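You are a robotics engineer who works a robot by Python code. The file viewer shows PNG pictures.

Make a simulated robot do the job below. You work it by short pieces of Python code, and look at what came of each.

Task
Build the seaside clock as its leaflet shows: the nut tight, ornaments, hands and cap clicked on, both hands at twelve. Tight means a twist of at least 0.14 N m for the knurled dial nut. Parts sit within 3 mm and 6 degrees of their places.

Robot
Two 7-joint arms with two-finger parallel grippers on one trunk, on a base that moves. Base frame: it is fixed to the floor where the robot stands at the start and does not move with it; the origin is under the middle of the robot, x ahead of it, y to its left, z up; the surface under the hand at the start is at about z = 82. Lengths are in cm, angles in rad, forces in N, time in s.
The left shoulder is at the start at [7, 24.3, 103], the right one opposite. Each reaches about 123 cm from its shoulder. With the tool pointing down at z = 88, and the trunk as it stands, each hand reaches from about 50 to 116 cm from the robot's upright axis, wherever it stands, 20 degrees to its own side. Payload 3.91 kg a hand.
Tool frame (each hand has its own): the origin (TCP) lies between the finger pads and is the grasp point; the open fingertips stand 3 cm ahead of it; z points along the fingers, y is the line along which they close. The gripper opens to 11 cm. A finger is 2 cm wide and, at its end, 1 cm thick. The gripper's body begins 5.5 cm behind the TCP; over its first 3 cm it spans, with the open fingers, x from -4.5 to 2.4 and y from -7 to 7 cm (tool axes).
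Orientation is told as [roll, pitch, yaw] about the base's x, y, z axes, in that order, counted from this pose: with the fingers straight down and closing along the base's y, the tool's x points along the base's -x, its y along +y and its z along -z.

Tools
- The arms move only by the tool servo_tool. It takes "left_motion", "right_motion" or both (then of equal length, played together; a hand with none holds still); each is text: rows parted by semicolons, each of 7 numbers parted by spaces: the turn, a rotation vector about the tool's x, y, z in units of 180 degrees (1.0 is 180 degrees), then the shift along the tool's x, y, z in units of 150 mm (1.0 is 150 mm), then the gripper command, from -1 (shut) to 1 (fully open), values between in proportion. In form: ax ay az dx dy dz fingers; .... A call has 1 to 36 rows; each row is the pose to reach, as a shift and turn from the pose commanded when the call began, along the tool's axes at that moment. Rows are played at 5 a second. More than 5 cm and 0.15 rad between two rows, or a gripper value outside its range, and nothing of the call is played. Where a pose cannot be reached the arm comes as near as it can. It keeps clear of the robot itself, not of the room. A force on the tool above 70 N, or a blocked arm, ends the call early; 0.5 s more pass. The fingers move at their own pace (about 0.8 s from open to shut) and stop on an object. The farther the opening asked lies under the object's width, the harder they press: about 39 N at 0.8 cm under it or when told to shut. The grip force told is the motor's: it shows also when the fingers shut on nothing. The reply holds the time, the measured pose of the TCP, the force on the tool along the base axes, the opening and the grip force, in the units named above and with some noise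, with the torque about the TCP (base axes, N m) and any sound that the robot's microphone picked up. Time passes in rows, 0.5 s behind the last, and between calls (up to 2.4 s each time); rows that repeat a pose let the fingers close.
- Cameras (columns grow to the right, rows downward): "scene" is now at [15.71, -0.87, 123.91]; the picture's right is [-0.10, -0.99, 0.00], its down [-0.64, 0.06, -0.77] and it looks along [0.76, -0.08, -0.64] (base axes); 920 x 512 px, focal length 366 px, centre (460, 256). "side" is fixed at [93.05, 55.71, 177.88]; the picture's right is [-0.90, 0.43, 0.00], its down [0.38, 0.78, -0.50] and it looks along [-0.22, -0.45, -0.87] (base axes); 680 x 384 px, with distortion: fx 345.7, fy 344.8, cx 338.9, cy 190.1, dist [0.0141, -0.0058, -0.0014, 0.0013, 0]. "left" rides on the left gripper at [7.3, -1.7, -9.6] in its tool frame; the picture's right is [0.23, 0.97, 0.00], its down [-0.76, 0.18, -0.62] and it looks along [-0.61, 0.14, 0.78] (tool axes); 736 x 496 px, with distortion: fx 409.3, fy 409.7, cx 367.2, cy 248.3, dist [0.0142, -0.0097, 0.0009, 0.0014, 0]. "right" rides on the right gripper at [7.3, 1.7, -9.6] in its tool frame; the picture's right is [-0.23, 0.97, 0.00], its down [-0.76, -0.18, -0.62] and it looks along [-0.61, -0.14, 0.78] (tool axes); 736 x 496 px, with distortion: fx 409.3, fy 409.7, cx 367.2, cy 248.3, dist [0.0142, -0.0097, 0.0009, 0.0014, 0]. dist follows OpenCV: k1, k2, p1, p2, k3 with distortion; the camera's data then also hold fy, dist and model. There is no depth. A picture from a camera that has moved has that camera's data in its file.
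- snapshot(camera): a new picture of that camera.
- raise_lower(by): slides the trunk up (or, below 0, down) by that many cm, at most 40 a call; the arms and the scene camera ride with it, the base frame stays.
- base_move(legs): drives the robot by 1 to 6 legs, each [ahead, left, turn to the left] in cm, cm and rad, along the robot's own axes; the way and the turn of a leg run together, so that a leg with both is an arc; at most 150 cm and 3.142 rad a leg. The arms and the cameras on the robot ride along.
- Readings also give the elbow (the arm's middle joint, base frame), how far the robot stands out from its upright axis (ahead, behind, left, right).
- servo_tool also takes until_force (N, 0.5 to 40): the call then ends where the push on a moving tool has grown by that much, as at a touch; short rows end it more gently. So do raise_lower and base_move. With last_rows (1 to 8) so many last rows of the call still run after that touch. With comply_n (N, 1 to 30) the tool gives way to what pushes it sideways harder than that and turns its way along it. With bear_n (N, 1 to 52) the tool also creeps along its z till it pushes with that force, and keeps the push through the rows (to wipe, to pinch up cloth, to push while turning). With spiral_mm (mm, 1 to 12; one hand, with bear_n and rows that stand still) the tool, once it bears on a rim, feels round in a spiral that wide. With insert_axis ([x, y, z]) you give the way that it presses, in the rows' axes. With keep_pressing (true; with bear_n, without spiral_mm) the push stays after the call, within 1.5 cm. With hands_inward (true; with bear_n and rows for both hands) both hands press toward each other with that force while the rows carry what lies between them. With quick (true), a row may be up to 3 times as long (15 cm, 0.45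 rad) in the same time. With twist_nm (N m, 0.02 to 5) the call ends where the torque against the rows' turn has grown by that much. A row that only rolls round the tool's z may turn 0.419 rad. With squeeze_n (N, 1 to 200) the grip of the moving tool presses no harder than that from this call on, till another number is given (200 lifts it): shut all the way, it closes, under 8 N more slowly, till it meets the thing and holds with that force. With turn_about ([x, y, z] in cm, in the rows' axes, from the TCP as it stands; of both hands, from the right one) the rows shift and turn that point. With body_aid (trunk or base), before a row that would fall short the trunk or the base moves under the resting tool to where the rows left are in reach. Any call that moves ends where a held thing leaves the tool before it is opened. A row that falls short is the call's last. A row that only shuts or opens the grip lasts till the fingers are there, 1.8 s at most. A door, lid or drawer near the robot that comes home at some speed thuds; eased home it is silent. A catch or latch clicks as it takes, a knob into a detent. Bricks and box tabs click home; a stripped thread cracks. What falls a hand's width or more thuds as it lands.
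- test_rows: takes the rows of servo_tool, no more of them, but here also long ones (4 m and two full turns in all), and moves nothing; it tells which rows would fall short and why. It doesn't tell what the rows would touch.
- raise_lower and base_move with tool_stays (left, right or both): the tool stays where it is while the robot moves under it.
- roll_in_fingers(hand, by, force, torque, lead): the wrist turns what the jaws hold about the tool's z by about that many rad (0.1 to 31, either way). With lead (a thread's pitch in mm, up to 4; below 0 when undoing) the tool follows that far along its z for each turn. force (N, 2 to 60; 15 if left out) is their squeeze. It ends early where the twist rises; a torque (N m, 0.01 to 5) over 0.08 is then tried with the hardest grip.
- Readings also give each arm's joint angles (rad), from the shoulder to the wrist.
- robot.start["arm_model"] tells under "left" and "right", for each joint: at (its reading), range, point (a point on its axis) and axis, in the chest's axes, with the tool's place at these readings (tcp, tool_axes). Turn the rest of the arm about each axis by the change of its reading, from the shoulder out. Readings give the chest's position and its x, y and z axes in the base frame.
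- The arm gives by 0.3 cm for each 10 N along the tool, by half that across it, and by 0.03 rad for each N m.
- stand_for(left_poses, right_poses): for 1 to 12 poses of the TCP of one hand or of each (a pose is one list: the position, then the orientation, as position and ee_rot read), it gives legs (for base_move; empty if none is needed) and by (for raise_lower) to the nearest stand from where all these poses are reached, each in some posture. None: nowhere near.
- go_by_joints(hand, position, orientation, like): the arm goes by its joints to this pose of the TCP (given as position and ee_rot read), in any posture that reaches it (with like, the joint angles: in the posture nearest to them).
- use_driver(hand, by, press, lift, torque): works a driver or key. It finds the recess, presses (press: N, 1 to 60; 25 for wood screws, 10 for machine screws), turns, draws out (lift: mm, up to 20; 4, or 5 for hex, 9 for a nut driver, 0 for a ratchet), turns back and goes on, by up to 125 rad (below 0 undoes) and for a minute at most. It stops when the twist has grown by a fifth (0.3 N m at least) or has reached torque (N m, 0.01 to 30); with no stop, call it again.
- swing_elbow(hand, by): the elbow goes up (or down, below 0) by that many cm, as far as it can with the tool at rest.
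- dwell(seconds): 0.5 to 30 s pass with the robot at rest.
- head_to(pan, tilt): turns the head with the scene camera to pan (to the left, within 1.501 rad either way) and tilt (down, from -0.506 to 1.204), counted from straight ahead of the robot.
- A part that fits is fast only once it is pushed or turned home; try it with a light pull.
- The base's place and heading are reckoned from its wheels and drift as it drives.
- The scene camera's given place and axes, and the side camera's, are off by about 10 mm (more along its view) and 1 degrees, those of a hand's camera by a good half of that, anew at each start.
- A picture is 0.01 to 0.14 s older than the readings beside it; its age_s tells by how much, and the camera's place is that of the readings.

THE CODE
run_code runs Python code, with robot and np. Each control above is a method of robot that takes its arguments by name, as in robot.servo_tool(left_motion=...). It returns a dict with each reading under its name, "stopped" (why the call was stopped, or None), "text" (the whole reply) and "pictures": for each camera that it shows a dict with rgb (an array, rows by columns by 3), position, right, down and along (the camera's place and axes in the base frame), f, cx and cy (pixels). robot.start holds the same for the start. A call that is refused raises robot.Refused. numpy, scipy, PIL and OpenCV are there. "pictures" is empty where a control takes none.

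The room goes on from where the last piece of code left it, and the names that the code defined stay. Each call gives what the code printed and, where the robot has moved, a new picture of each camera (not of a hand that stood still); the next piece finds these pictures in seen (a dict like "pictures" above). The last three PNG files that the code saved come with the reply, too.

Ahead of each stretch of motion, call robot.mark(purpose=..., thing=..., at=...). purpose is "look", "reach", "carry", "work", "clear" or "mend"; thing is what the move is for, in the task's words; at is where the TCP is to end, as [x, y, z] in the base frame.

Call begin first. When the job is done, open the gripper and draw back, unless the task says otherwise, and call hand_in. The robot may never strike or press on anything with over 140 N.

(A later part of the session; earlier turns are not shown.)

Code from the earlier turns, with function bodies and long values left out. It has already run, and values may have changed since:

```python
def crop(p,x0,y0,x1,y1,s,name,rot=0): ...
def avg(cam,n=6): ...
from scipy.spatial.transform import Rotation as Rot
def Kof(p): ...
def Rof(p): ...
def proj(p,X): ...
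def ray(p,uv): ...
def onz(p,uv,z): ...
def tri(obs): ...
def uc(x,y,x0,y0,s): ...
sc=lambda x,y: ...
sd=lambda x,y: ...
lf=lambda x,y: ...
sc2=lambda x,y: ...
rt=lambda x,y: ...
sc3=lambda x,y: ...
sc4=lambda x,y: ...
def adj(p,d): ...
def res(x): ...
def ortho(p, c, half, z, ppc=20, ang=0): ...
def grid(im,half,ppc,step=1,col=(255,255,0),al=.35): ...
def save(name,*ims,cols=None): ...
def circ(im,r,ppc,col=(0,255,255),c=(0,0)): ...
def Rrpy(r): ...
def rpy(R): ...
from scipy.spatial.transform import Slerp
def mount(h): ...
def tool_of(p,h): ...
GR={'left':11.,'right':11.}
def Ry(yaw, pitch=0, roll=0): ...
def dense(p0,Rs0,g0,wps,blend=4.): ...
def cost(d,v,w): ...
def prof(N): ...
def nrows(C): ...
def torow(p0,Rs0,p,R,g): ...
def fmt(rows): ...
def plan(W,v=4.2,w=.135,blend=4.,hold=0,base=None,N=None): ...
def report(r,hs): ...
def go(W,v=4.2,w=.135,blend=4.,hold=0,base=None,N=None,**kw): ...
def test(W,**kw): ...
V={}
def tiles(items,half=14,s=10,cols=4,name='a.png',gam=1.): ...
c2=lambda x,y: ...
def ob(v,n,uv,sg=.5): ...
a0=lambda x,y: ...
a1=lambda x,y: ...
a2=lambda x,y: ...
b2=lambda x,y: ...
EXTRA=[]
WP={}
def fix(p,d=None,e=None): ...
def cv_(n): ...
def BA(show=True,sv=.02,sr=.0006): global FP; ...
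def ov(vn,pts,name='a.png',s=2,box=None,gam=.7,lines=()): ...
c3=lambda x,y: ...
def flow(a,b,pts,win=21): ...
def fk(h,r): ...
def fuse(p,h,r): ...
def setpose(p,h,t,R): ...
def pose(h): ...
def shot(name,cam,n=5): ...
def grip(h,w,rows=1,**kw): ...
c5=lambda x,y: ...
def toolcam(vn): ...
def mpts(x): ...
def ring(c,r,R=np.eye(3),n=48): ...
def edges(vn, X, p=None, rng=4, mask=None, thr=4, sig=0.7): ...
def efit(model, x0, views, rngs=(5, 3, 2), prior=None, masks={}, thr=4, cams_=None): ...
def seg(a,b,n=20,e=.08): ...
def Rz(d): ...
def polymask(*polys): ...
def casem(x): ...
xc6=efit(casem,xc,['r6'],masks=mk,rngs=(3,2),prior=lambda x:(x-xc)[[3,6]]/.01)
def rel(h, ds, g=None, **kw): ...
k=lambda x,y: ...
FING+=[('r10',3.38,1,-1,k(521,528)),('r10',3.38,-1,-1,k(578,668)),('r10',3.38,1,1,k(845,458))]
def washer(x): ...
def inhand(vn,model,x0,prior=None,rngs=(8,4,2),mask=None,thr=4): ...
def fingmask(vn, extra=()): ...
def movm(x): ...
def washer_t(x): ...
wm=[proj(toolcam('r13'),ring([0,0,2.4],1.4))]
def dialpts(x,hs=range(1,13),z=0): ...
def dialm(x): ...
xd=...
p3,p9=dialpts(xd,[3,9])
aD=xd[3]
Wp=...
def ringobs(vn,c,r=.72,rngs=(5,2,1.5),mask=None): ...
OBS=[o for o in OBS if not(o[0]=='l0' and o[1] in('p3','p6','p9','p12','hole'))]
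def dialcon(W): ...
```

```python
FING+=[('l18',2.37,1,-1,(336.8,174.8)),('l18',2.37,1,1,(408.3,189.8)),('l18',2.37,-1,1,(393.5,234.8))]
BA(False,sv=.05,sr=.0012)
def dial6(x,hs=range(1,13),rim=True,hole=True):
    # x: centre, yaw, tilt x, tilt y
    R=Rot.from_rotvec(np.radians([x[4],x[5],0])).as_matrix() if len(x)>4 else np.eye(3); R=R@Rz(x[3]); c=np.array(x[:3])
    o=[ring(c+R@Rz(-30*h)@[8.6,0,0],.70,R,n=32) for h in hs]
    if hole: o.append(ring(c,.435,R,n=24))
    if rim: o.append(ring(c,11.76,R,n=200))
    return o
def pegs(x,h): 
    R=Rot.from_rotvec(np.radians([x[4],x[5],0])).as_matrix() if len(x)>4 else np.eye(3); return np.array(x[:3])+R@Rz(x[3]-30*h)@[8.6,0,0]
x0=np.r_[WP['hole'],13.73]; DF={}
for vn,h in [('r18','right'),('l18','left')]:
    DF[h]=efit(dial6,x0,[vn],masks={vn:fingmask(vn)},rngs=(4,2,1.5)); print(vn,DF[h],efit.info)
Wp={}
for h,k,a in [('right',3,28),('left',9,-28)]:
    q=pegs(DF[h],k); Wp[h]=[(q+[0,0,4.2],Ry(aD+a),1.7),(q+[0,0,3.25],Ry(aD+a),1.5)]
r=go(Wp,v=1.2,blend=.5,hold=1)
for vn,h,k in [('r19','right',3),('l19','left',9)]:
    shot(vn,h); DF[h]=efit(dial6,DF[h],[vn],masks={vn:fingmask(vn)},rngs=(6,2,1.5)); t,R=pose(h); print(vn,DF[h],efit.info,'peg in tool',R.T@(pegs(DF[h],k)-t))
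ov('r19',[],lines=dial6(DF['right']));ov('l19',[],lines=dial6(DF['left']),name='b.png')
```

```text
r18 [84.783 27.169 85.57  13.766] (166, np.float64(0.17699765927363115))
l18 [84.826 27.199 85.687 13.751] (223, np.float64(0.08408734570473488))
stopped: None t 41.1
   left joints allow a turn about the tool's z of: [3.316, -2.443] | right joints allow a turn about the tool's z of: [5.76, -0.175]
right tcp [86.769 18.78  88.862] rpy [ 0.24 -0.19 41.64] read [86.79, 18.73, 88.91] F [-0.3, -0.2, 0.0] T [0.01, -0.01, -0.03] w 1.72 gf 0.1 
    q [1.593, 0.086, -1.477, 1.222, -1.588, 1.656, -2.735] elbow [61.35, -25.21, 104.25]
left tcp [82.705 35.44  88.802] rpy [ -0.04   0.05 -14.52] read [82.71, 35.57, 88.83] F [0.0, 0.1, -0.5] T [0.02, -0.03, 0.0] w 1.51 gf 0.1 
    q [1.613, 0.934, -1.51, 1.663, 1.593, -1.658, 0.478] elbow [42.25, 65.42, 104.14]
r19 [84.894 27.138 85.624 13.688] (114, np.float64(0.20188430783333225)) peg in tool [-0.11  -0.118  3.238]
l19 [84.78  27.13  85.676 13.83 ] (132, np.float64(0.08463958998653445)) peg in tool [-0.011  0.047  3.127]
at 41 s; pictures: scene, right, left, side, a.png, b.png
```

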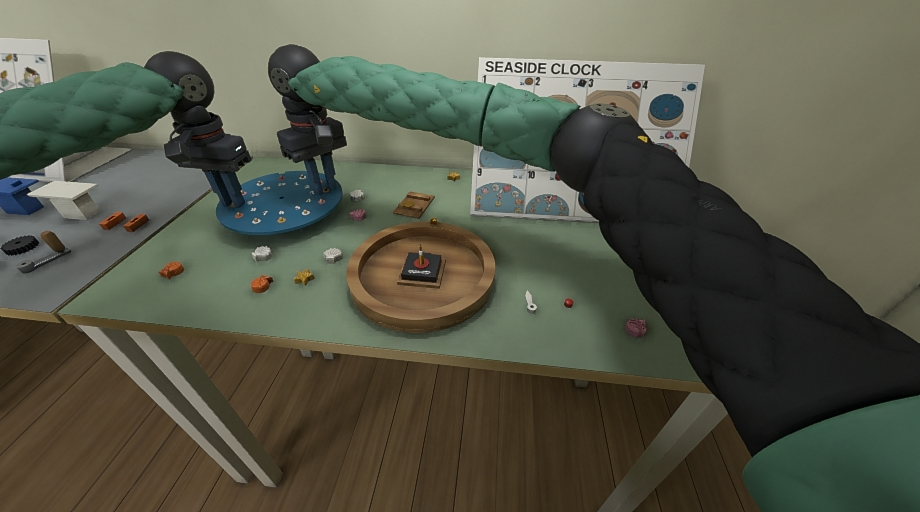

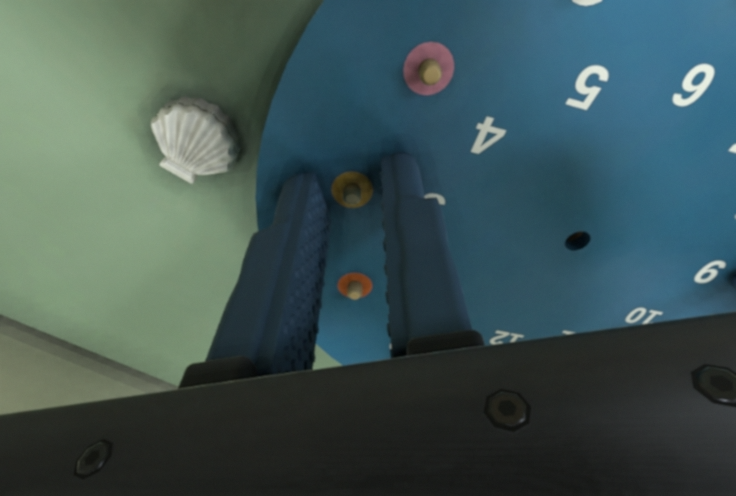

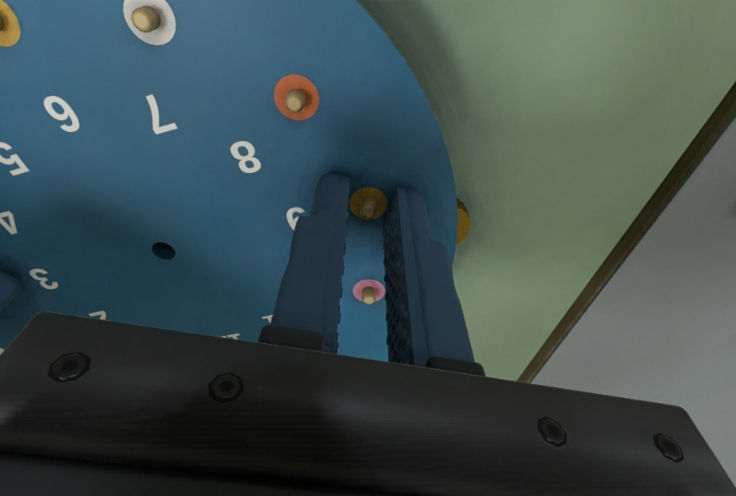

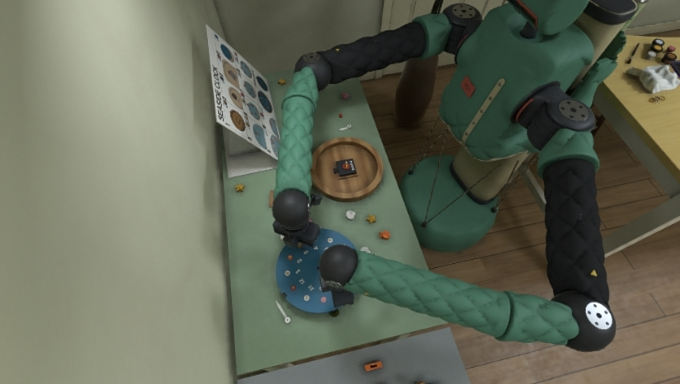

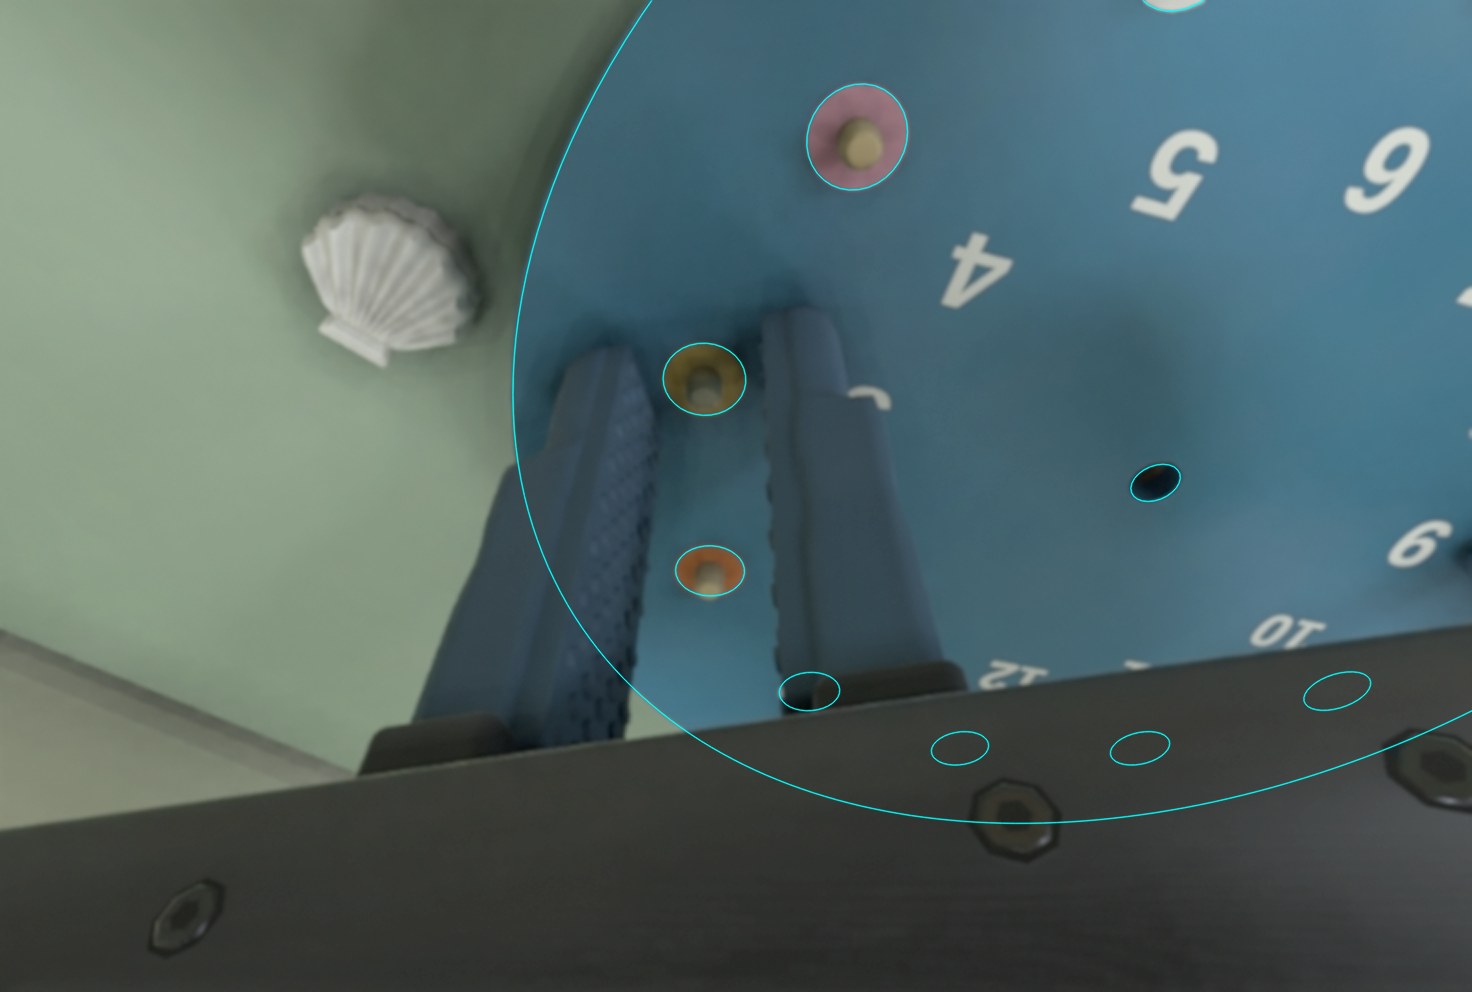

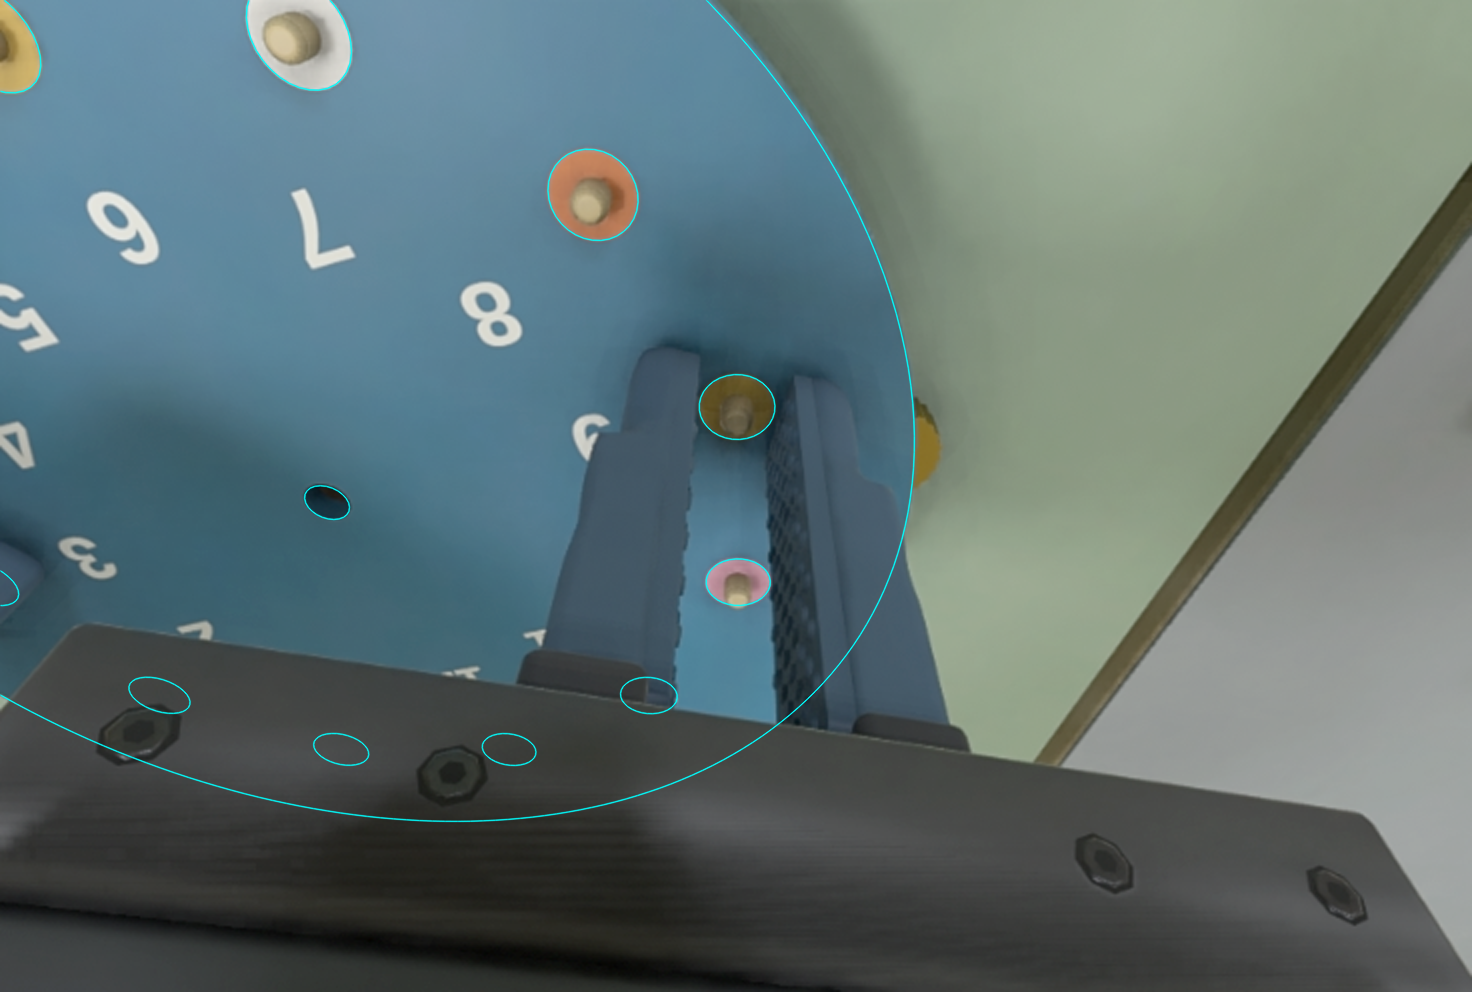

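```python
def trow(d,w,rv=(0,0,0)): return np.r_[np.array(rv)/np.pi,np.array(d,float)/15,2*w/11-1]
robot.mark(purpose='reach',thing='dial',at=[86.85,18.75,88.67])
r=robot.servo_tool(right_motion=fmt([trow([-.04,-.05,.17],1.3),trow([-.04,-.05,.17],0)]),left_motion=fmt([trow([0,0,.08],1.15),trow([0,0,.08],0)]),squeeze_n=30)
GR.update(left=0,right=0); report(r,['right','left'])
for vn,h,k in [('r20','right',3),('l20','left',9)]:
    shot(vn,h); DF[h]=efit(dial6,DF[h],[vn],masks={vn:fingmask(vn)},rngs=(6,2,1.5)); t,R=pose(h); print(vn,DF[h],efit.info,'peg in tool',R.T@(pegs(DF[h],k)-t))
ov('r20',[],lines=dial6(DF['right']));ov('l20',[],lines=dial6(DF['left']),name='b.png')
```

```text
stopped: None t 42.1
   left joints allow a turn about the tool's z of: [3.316, -2.443] | right joints allow a turn about the tool's z of: [5.76, -0.175]
right tcp [86.738 18.735 88.679] rpy [ 0.22  0.12 41.67] read [86.7, 18.71, 88.67] F [0.7, -2.7, -0.4] T [-0.06, 0.0, 0.02] w 0.49 gf 31.0 
    q [1.593, 0.084, -1.478, 1.215, -1.588, 1.658, -2.738] elbow [61.26, -24.98, 104.02]
left tcp [82.796 35.501 88.797] rpy [  0.49  -0.13 -14.48] read [82.73, 35.52, 88.84] F [-1.8, 3.0, -0.1] T [0.03, 0.07, -0.04] w 0.52 gf 39.0 
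    q [1.613, 0.934, -1.511, 1.667, 1.587, -1.66, 0.482] elbow [42.25, 65.42, 104.14]
r20 [84.655 27.076 85.661 13.857] (55, np.float64(0.11030892211493762)) peg in tool [ 0.017 -0.003  3.018]
l20 [84.854 27.193 85.664 14.079] (98, np.float64(0.14475643615748146)) peg in tool [ 0.049 -0.004  3.133]
at 42 s; pictures: scene, right, left, side, a.png, b.png
```

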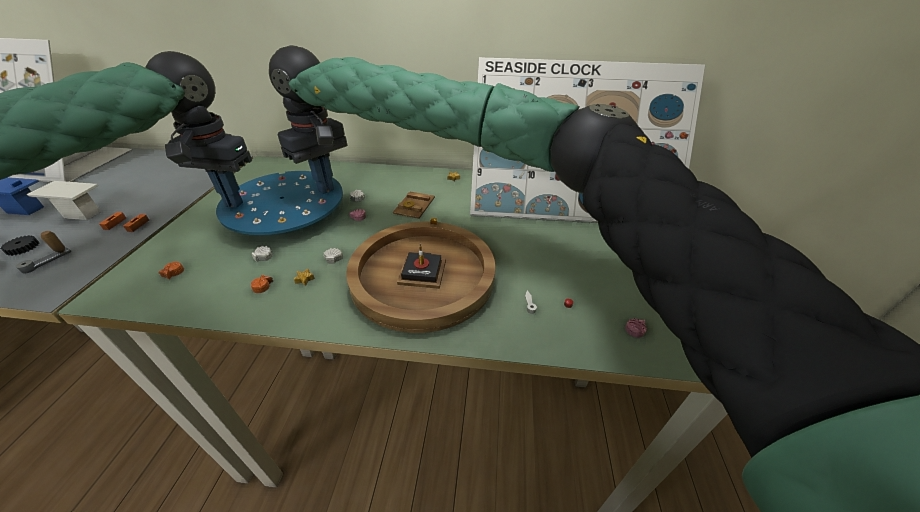

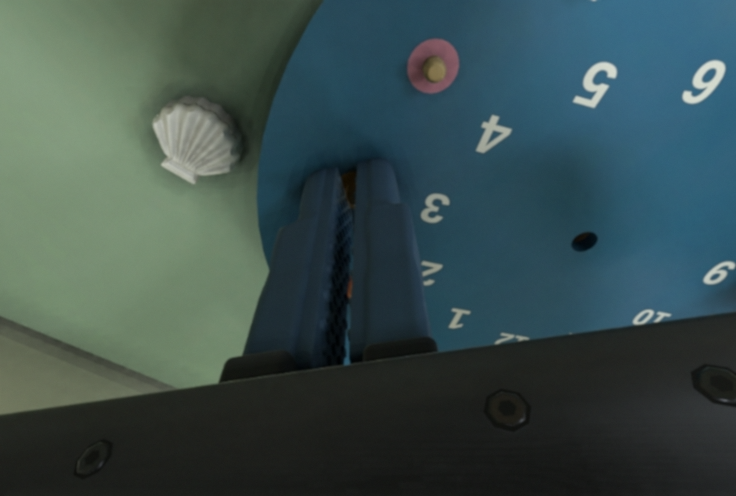

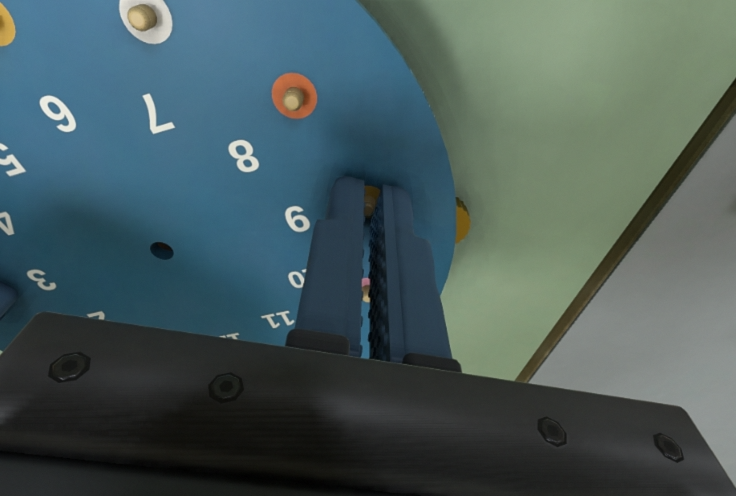

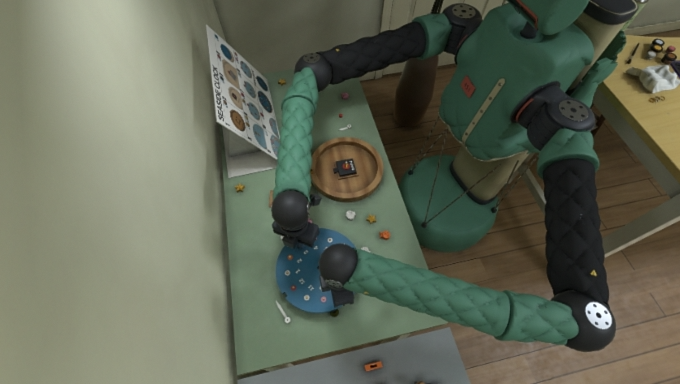

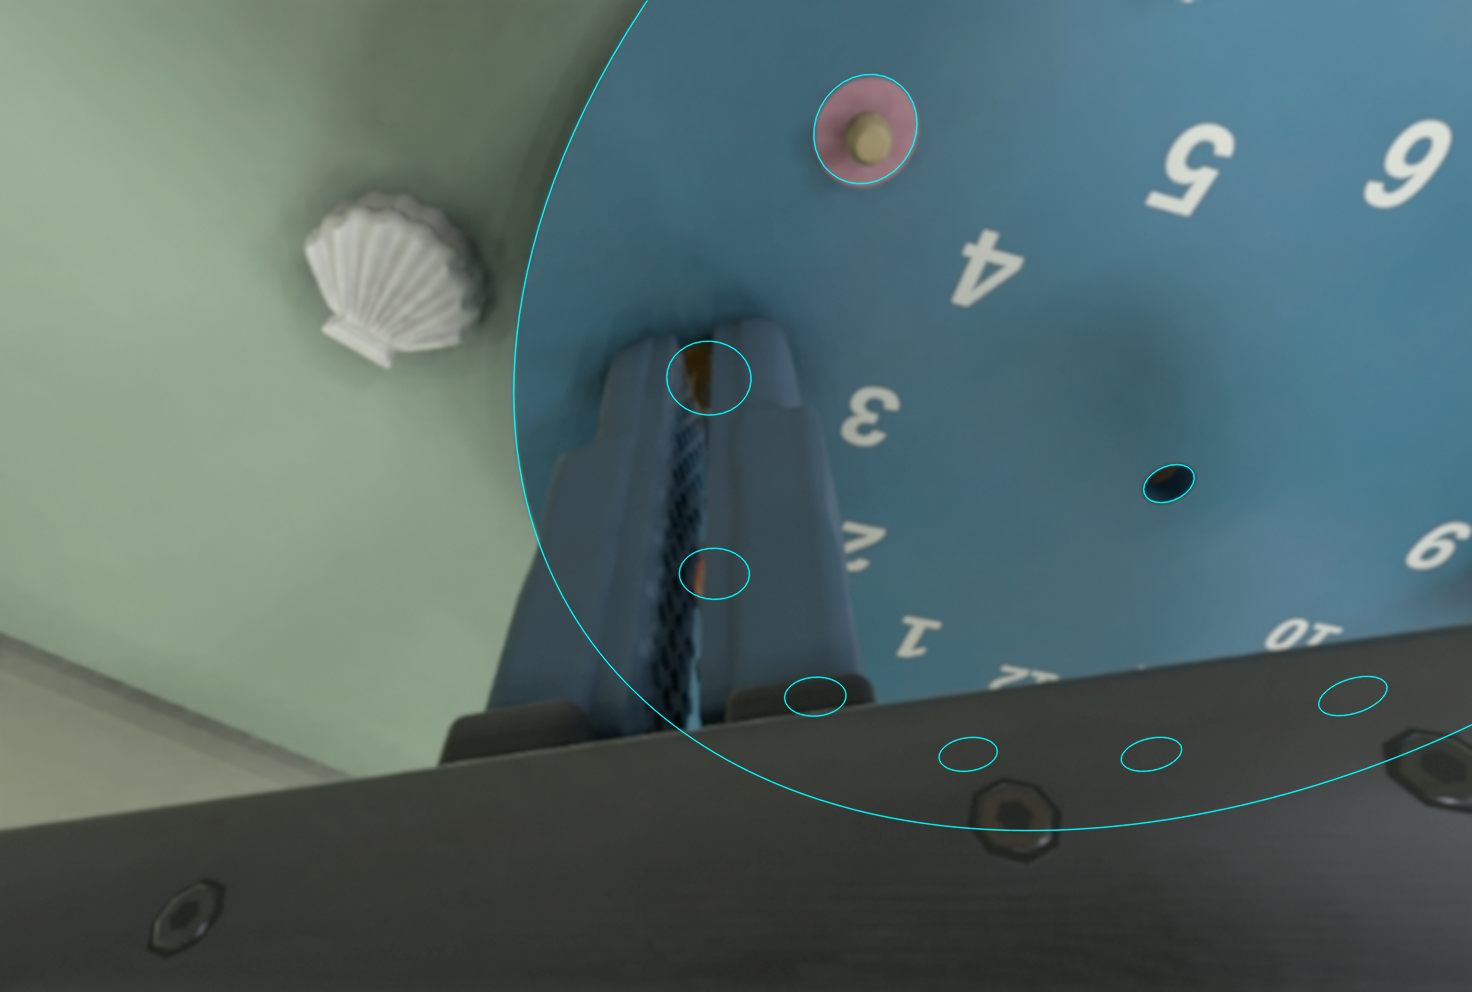

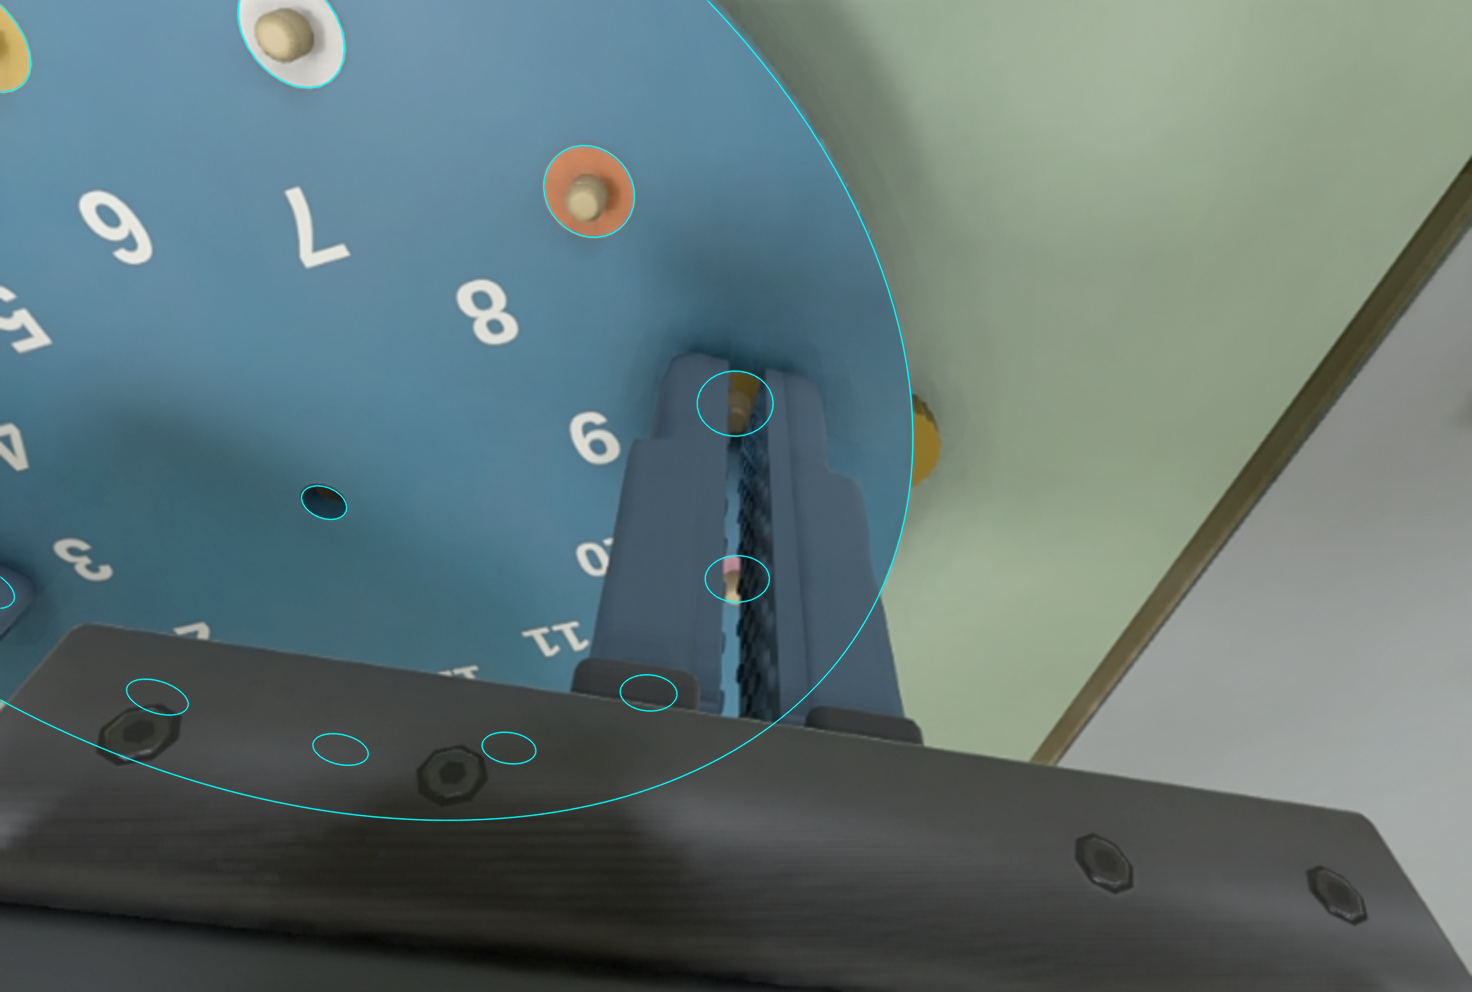

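```python
def rigid(c0,wps,v=2.5,w=.06,blend=2.5,hold=0,run=True,N=None,**kw):
    # both hands carry a body whose middle is at c0; wps: (middle, turn in degrees or a rotation)
    B={h:pose(h) for h in ('left','right')}
    d=dense(c0,np.eye(3),0,[(p,Rz(a) if np.isscalar(a) else a) for p,a in wps],blend); C=cost(d,v,w); N=N or nrows(C[-1]); u,Pp,Q,g=d
    ui=np.clip(np.interp(prof(N)[0]*C[-1],C,u),0,u[-1]); pp=np.stack([np.interp(ui,u,Pp[:,k]) for k in range(3)],1); qq=Slerp(u,Q)(ui).as_matrix()
    m={}
    for h,(t,R) in B.items():
        rows=[torow(t,R,p+q@(t-c0),q@R,GR[h]) for p,q in zip(pp,qq)]; m[h+'_motion']=fmt(rows+[rows[-1]]*hold)
    if not run: print(N,robot.test_rows(**m)['text']); return
    r=robot.servo_tool(**m,**kw); report(r,['right','left']); return r
def dialnow(tag,x0,tilt=False):
    for h,k in [('right',3),('left',9)]:
        vn=h[0]+tag; shot(vn,h); t,R=pose(h)
        x=efit(dial6,x0[h] if isinstance(x0,dict) else x0,[vn],masks={vn:fingmask(vn)},rngs=(8,3,1.5)); DF[h]=x; print(vn,x,efit.info,'peg in tool',R.T@(pegs(x,k)-t))
        if tilt: print('   tilt',efit(dial6,np.r_[x,0,0],[vn],masks={vn:fingmask(vn)},rngs=(3,1.5)))
c0=(DF['left'][:3]+DF['right'][:3])/2; a0_=13.95
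SH=np.array([62.74,-.17,84.41])
rigid(c0,[(c0+[0,0,5.5],0),([SH[0],SH[1],91.2],-27.2)],run=False)
robot.mark(purpose='carry',thing='dial',at=[60.8,-8.5,88.3])
r=rigid(c0,[(c0+[0,0,1.8],0)],v=.8)
dialnow('21',np.r_[c0+[0,0,1.8],a0_],True)
```

```text
18 every row is in reach
stopped: None t 43.3
   left joints allow a turn about the tool's z of: [3.316, -2.443] | right joints allow a turn about the tool's z of: [5.76, -0.175]
right tcp [86.703 18.757 90.446] rpy [ 0.23 -0.   41.76] read [86.71, 18.8, 90.47] F [-0.1, 0.6, -1.0] T [-0.02, 0.02, -0.02] w 0.49 gf 31.6 
    q [1.609, 0.084, -1.468, 1.215, -1.576, 1.674, -2.738] elbow [61.1, -25.1, 105.12]
left tcp [82.768 35.564 90.516] rpy [  0.22  -0.14 -14.49] read [82.61, 35.53, 90.49] F [0.8, -0.8, -0.6] T [-0.08, 0.03, 0.04] w 0.52 gf 39.1 
    q [1.627, 0.932, -1.496, 1.662, 1.6, -1.681, 0.478] elbow [42.13, 65.45, 104.61]
r21 [84.696 27.13  87.418 13.516] (70, np.float64(0.2342721440885202)) peg in tool [-0.01  -0.006  3.028]
   tilt [84.688 27.123 87.422 13.495 -0.337  0.924]
l21 [84.758 27.232 87.358 13.629] (103, np.float64(0.23835270388122917)) peg in tool [0.049 0.003 3.158]
   tilt [84.756 27.225 87.366 13.622  0.278 -0.239]
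at 43 s; pictures: scene, right, left, side
```

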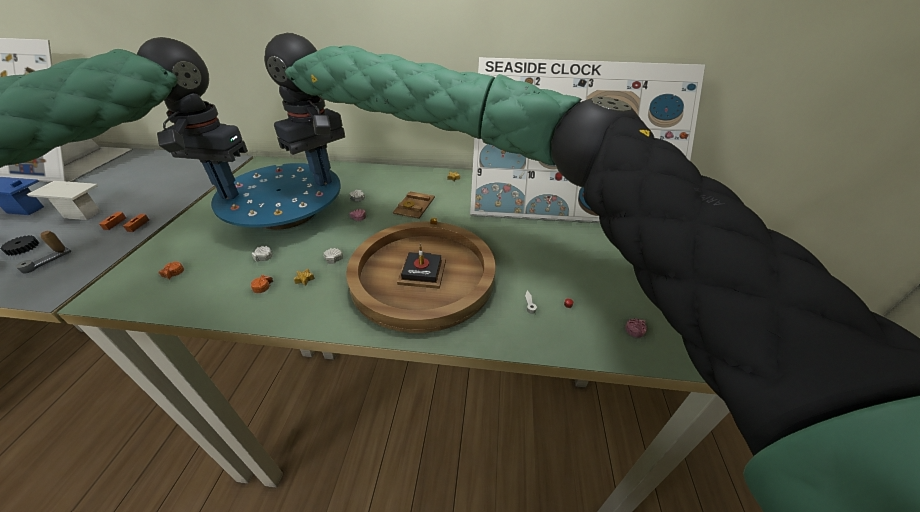

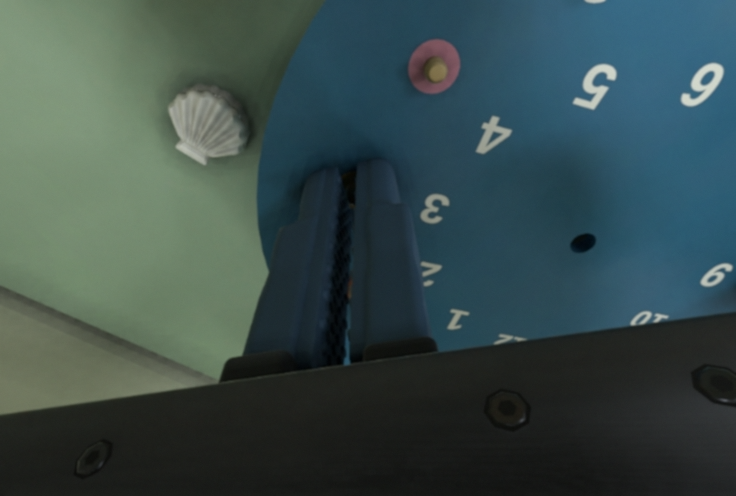

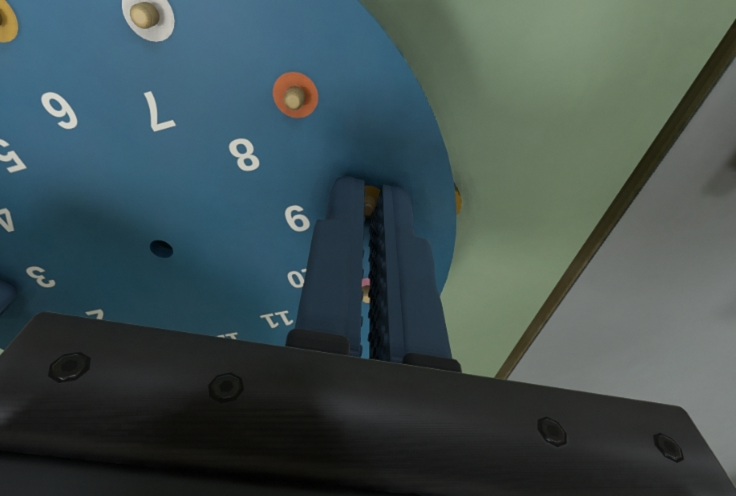

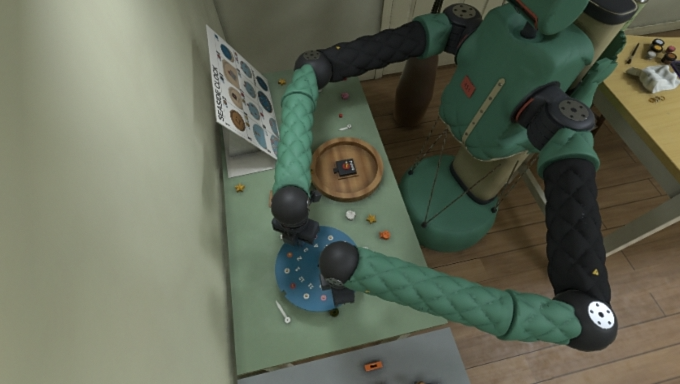

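```python
for vn in ['r6','r7','r8','r9','r13','r14','r15','r16','r17']:
    V[vn].setdefault('w',5.51)
    x=efit(lambda x:casem(x)[:2]+[casem(x)[6]],xc6,[vn],masks={vn:fingmask(vn)},rngs=(6,3,2),prior=lambda x:(x-xc6)[[4,5,6,7,8]]/.003); print(vn,x[:4],efit.info)
for vn in ['r13','r14','r15','r16','r17']:
    x=efit(lambda x:movm(x)[:4],np.r_[SH,-13.2],[vn],masks={vn:fingmask(vn,wm)},rngs=(6,3,2),prior=lambda x:(x[2]-84.41)/.01); print(vn,'mov',x,efit.info)
c0=(DF['left'][:3]+DF['right'][:3])/2; a0_=(DF['left'][3]+DF['right'][3])/2
r=rigid(c0,[(np.r_[c0[:2]-[.3,.4],91.],0),([SH[0],SH[1],91.],-13.25-a0_),([SH[0],SH[1],89.9],-13.25-a0_)],v=2.3,w=.05,hold=1)
dialnow('22',np.r_[SH[:2],89.9,-13.25],True); shot('sc22','scene'); shot('si22','side')
ov('r22',[],lines=dial6(DF['right']));ov('l22',[],lines=dial6(DF['left']),name='b.png')
```

```text
r6 [ 62.544  -0.034 -13.399  84.84 ] (161, np.float64(0.10488350602039828))
r7 [ 62.592  -0.022 -11.803  84.854] (58, np.float64(0.11946314800014499))
r8 [ 62.711  -0.122 -10.57   84.854] (94, np.float64(0.1183039884402637))
r9 [       62.636        -0.112 -12974773.766        84.8  ] (84, np.float64(0.10925599657868372))
r13 [ 62.591  -0.279 -13.269  84.725] (204, np.float64(0.11609733454518104))
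r14 [ 6.257e+01 -5.219e-02  1.475e+10  8.482e+01] (116, np.float64(0.6404278052748067))
r15 [ 62.619  -0.103 -13.427  84.787] (165, np.float64(0.10016284112141877))
r16 [ 62.644  -0.168 -13.444  84.812] (149, np.float64(0.12008726717064594))
r17 [ 62.659  -0.156 -13.375  84.795] (127, np.float64(0.12336846784788874))
r13 mov [ 62.59   -0.204  84.565 -13.252] (78, np.float64(0.059823765097929506))
r14 mov [ 62.721  -0.2    84.692 -13.152] (62, np.float64(0.06010211665615172))
r15 mov [ 62.699  -0.157  84.608 -13.153] (62, np.float64(0.07678504314673587))
r16 mov [ 62.739  -0.226  84.577 -13.163] (61, np.float64(0.07686249873231463))
r17 mov [ 62.796  -0.193  84.405 -13.408] (60, np.float64(0.07327331555505917))
stopped: None t 47.7
   left joints allow a turn about the tool's z of: [3.665, -2.269] | right joints allow a turn about the tool's z of: [5.061, -1.047]
right tcp [60.682 -8.769 92.879] rpy [ 0.06 -0.02 14.8 ] read [60.66, -8.78, 92.85] F [-0.5, -2.8, -0.2] T [-0.04, 0.03, 0.02] w 0.49 gf 31.1 
    q [1.602, 0.721, -1.391, 2.157, -1.449, 1.723, -1.951] elbow [50.25, -57.26, 104.43]
left tcp [64.866  8.069 93.198] rpy [  0.24   0.02 -41.22] read [64.83, 8.09, 93.13] F [0.4, 2.5, -0.5] T [-0.01, 0.03, 0.04] w 0.46 gf 39.1 
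    q [1.663, 0.693, -1.466, 2.063, 1.7, -1.682, 0.66] elbow [50.81, 55.74, 106.69]
r22 [ 62.697  -0.384  89.911 -13.435] (69, np.float64(0.15223077707190538)) peg in tool [-0.021  0.012  2.968]
   tilt [ 62.675  -0.403  89.937 -13.476   0.919   1.781]
l22 [ 62.857  -0.26   90.094 -13.289] (82, np.float64(0.13237655379628116)) peg in tool [ 0.05  -0.003  3.105]
   tilt [ 62.852  -0.251  89.945 -13.301   1.047   0.636]
at 48 s; pictures: scene, right, left, side, a.png, b.png
```

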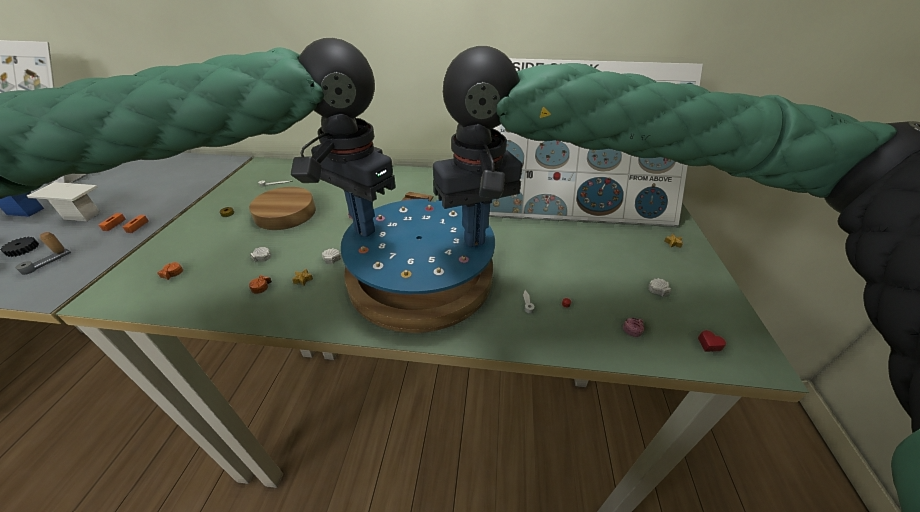

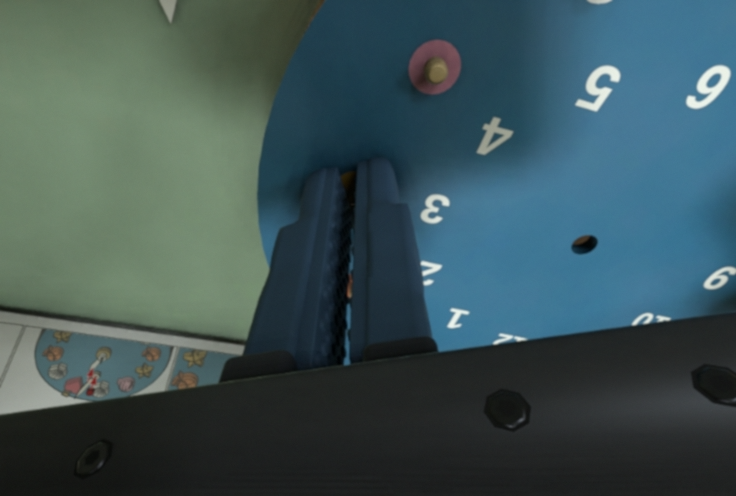

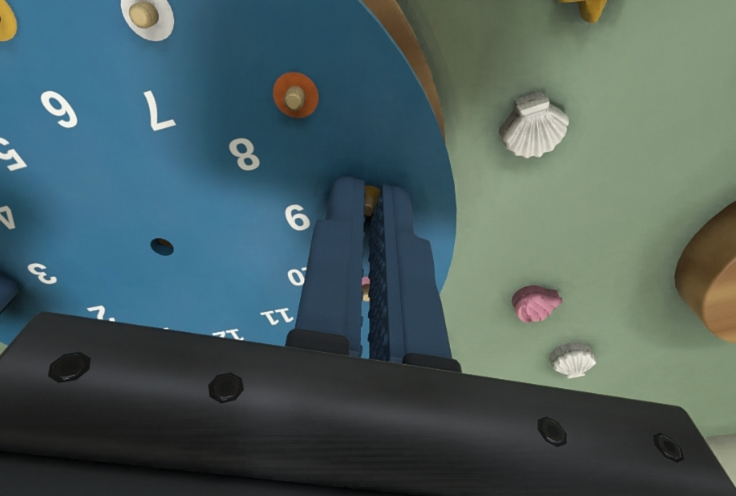

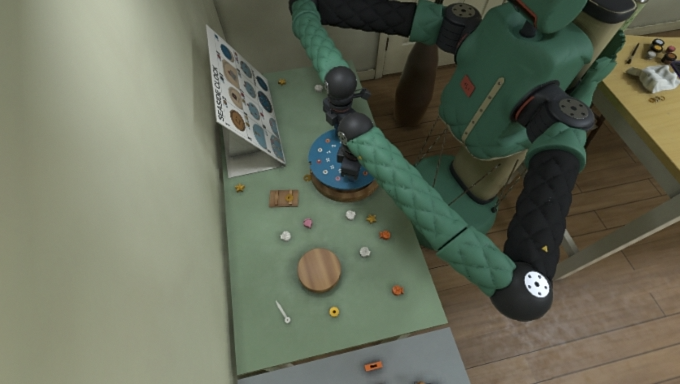

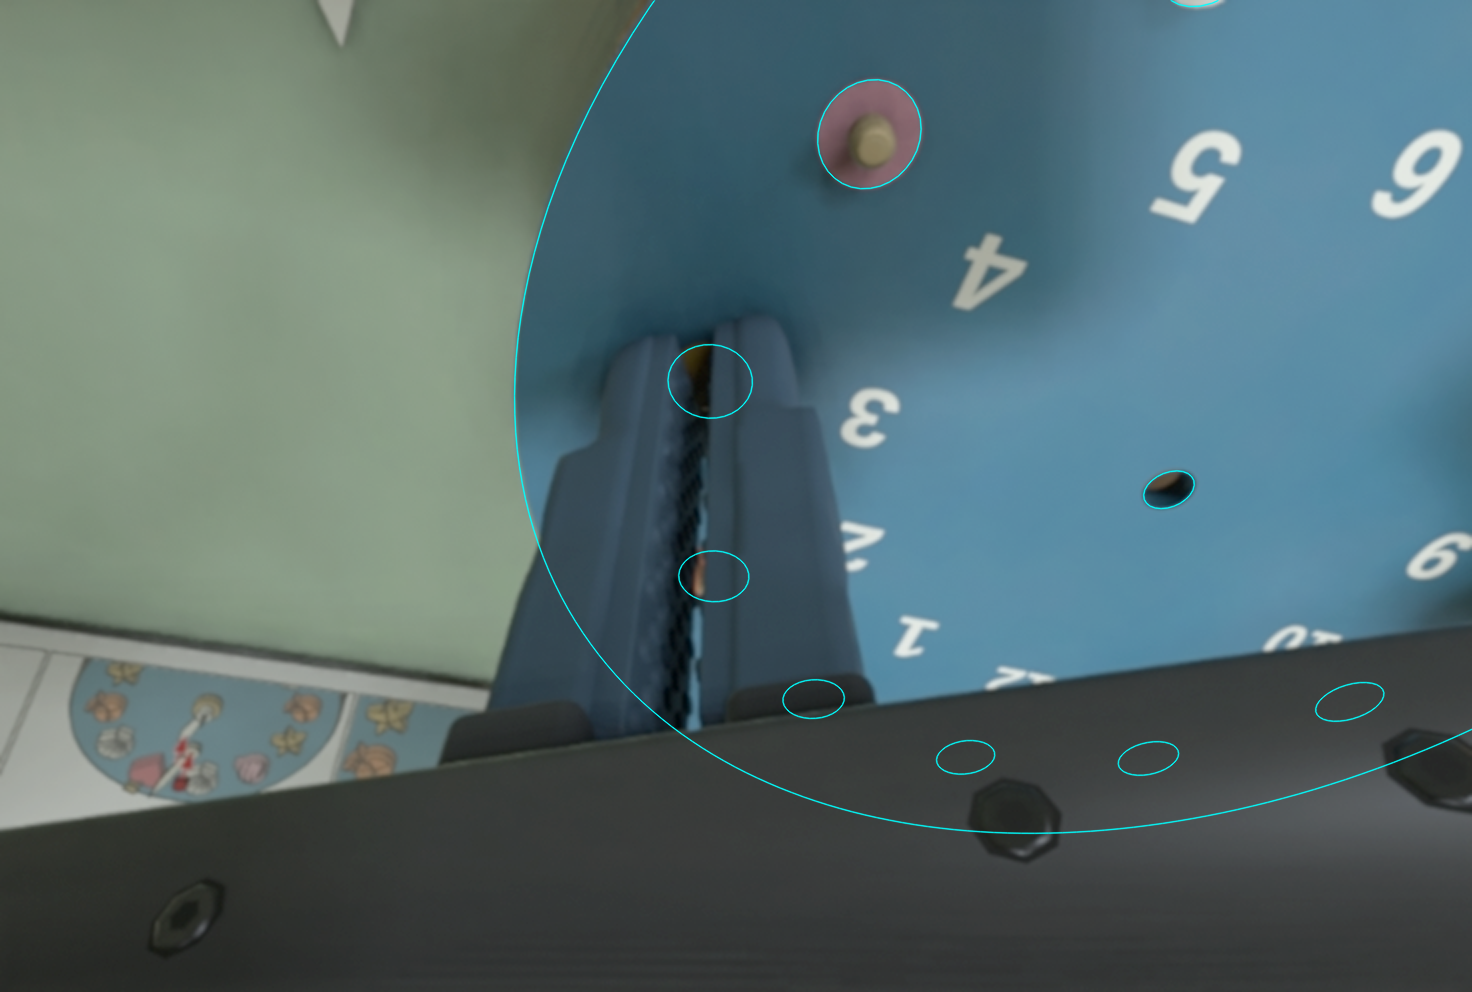

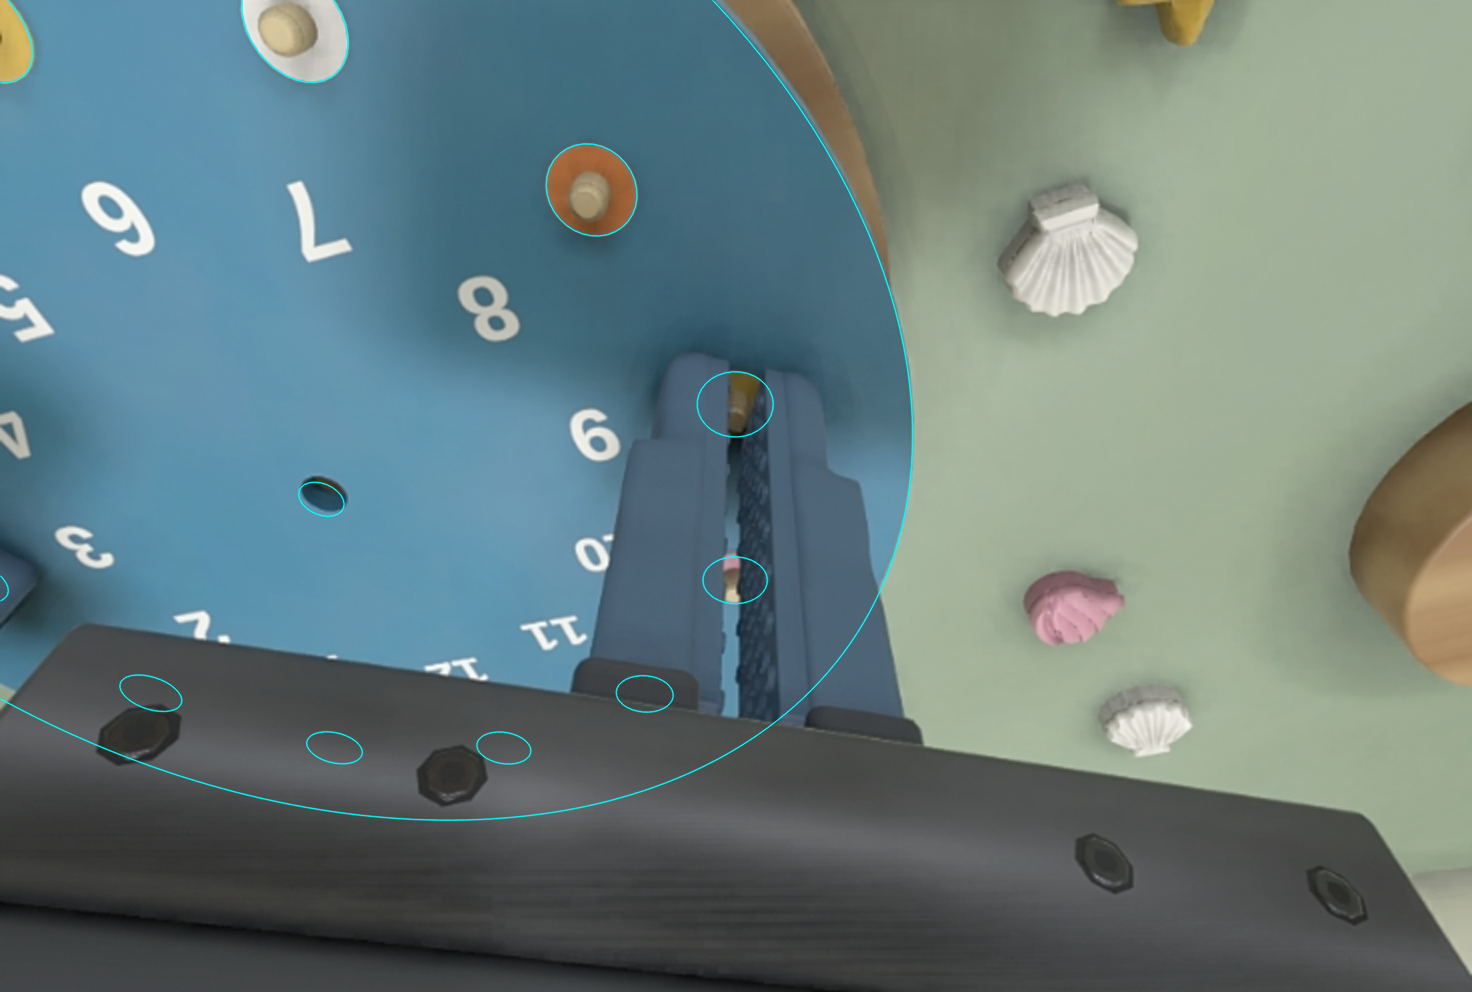

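```python
c0=np.array([62.76,-.33,89.95]); lev=Rot.from_rotvec(Rz(-13.3)@[np.radians(-.6),0,0]).as_matrix()
r=rigid(c0,[(c0+[-.02,.07,-.6],lev),(c0+[-.02,.07,-1.9],lev)],v=.7,blend=.3,until_force=3.5)
dialnow('23',np.r_[SH[:2],88.05,-13.3],True); shot('sc23','scene')
tiles([('r23',(584,240)),('l23',(161,244))],half=24,s=12,cols=2,gam=.7)
```

```text
stopped: stopped in row 4 (left hand): the force on the tool changed by as much as was asked; the commanded pose now lies on the row's line, as far along as the tool got t 49.0
   left joints allow a turn about the tool's z of: [3.665, -2.269] | right joints allow a turn about the tool's z of: [4.887, -1.047] | stopped in row 4 (left hand): the force on the tool changed by as much as was asked; the commanded pose now lies on the row's line, as far along as the tool got
right tcp [60.849 -8.569 92.134] rpy [-0.35  0.24 14.89] read [60.89, -8.54, 92.19] F [0.2, -0.6, -1.4] T [-0.02, 0.02, 0.0] w 0.49 gf 30.7 
    q [1.595, 0.716, -1.4, 2.157, -1.459, 1.723, -1.951] elbow [50.21, -57.11, 104.14]
left tcp [64.772  8.155 92.256] rpy [ -0.52  -0.35 -41.28] read [64.71, 8.12, 92.26] F [0.5, 0.1, -0.7] T [0.04, 0.0, -0.01] w 0.52 gf 38.1 
    q [1.646, 0.702, -1.464, 2.07, 1.689, -1.667, 0.656] elbow [50.7, 56.3, 106.07]
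r23 [ 63.026  -0.406  88.278 -15.398] (24, np.float64(0.1866763758622758)) peg in tool [ 0.12  -0.072  3.856]
   tilt [ 62.919  -0.342  88.206 -14.075  -2.302  -2.477]
l23 [ 62.922  -0.221  87.951 -12.357] (22, np.float64(0.21378691341656117)) peg in tool [0.051 0.051 4.304]
   tilt [ 62.926  -0.195  88.195 -11.956   0.979  -3.034]
at 49 s; pictures: scene, right, left, side, a.png
```

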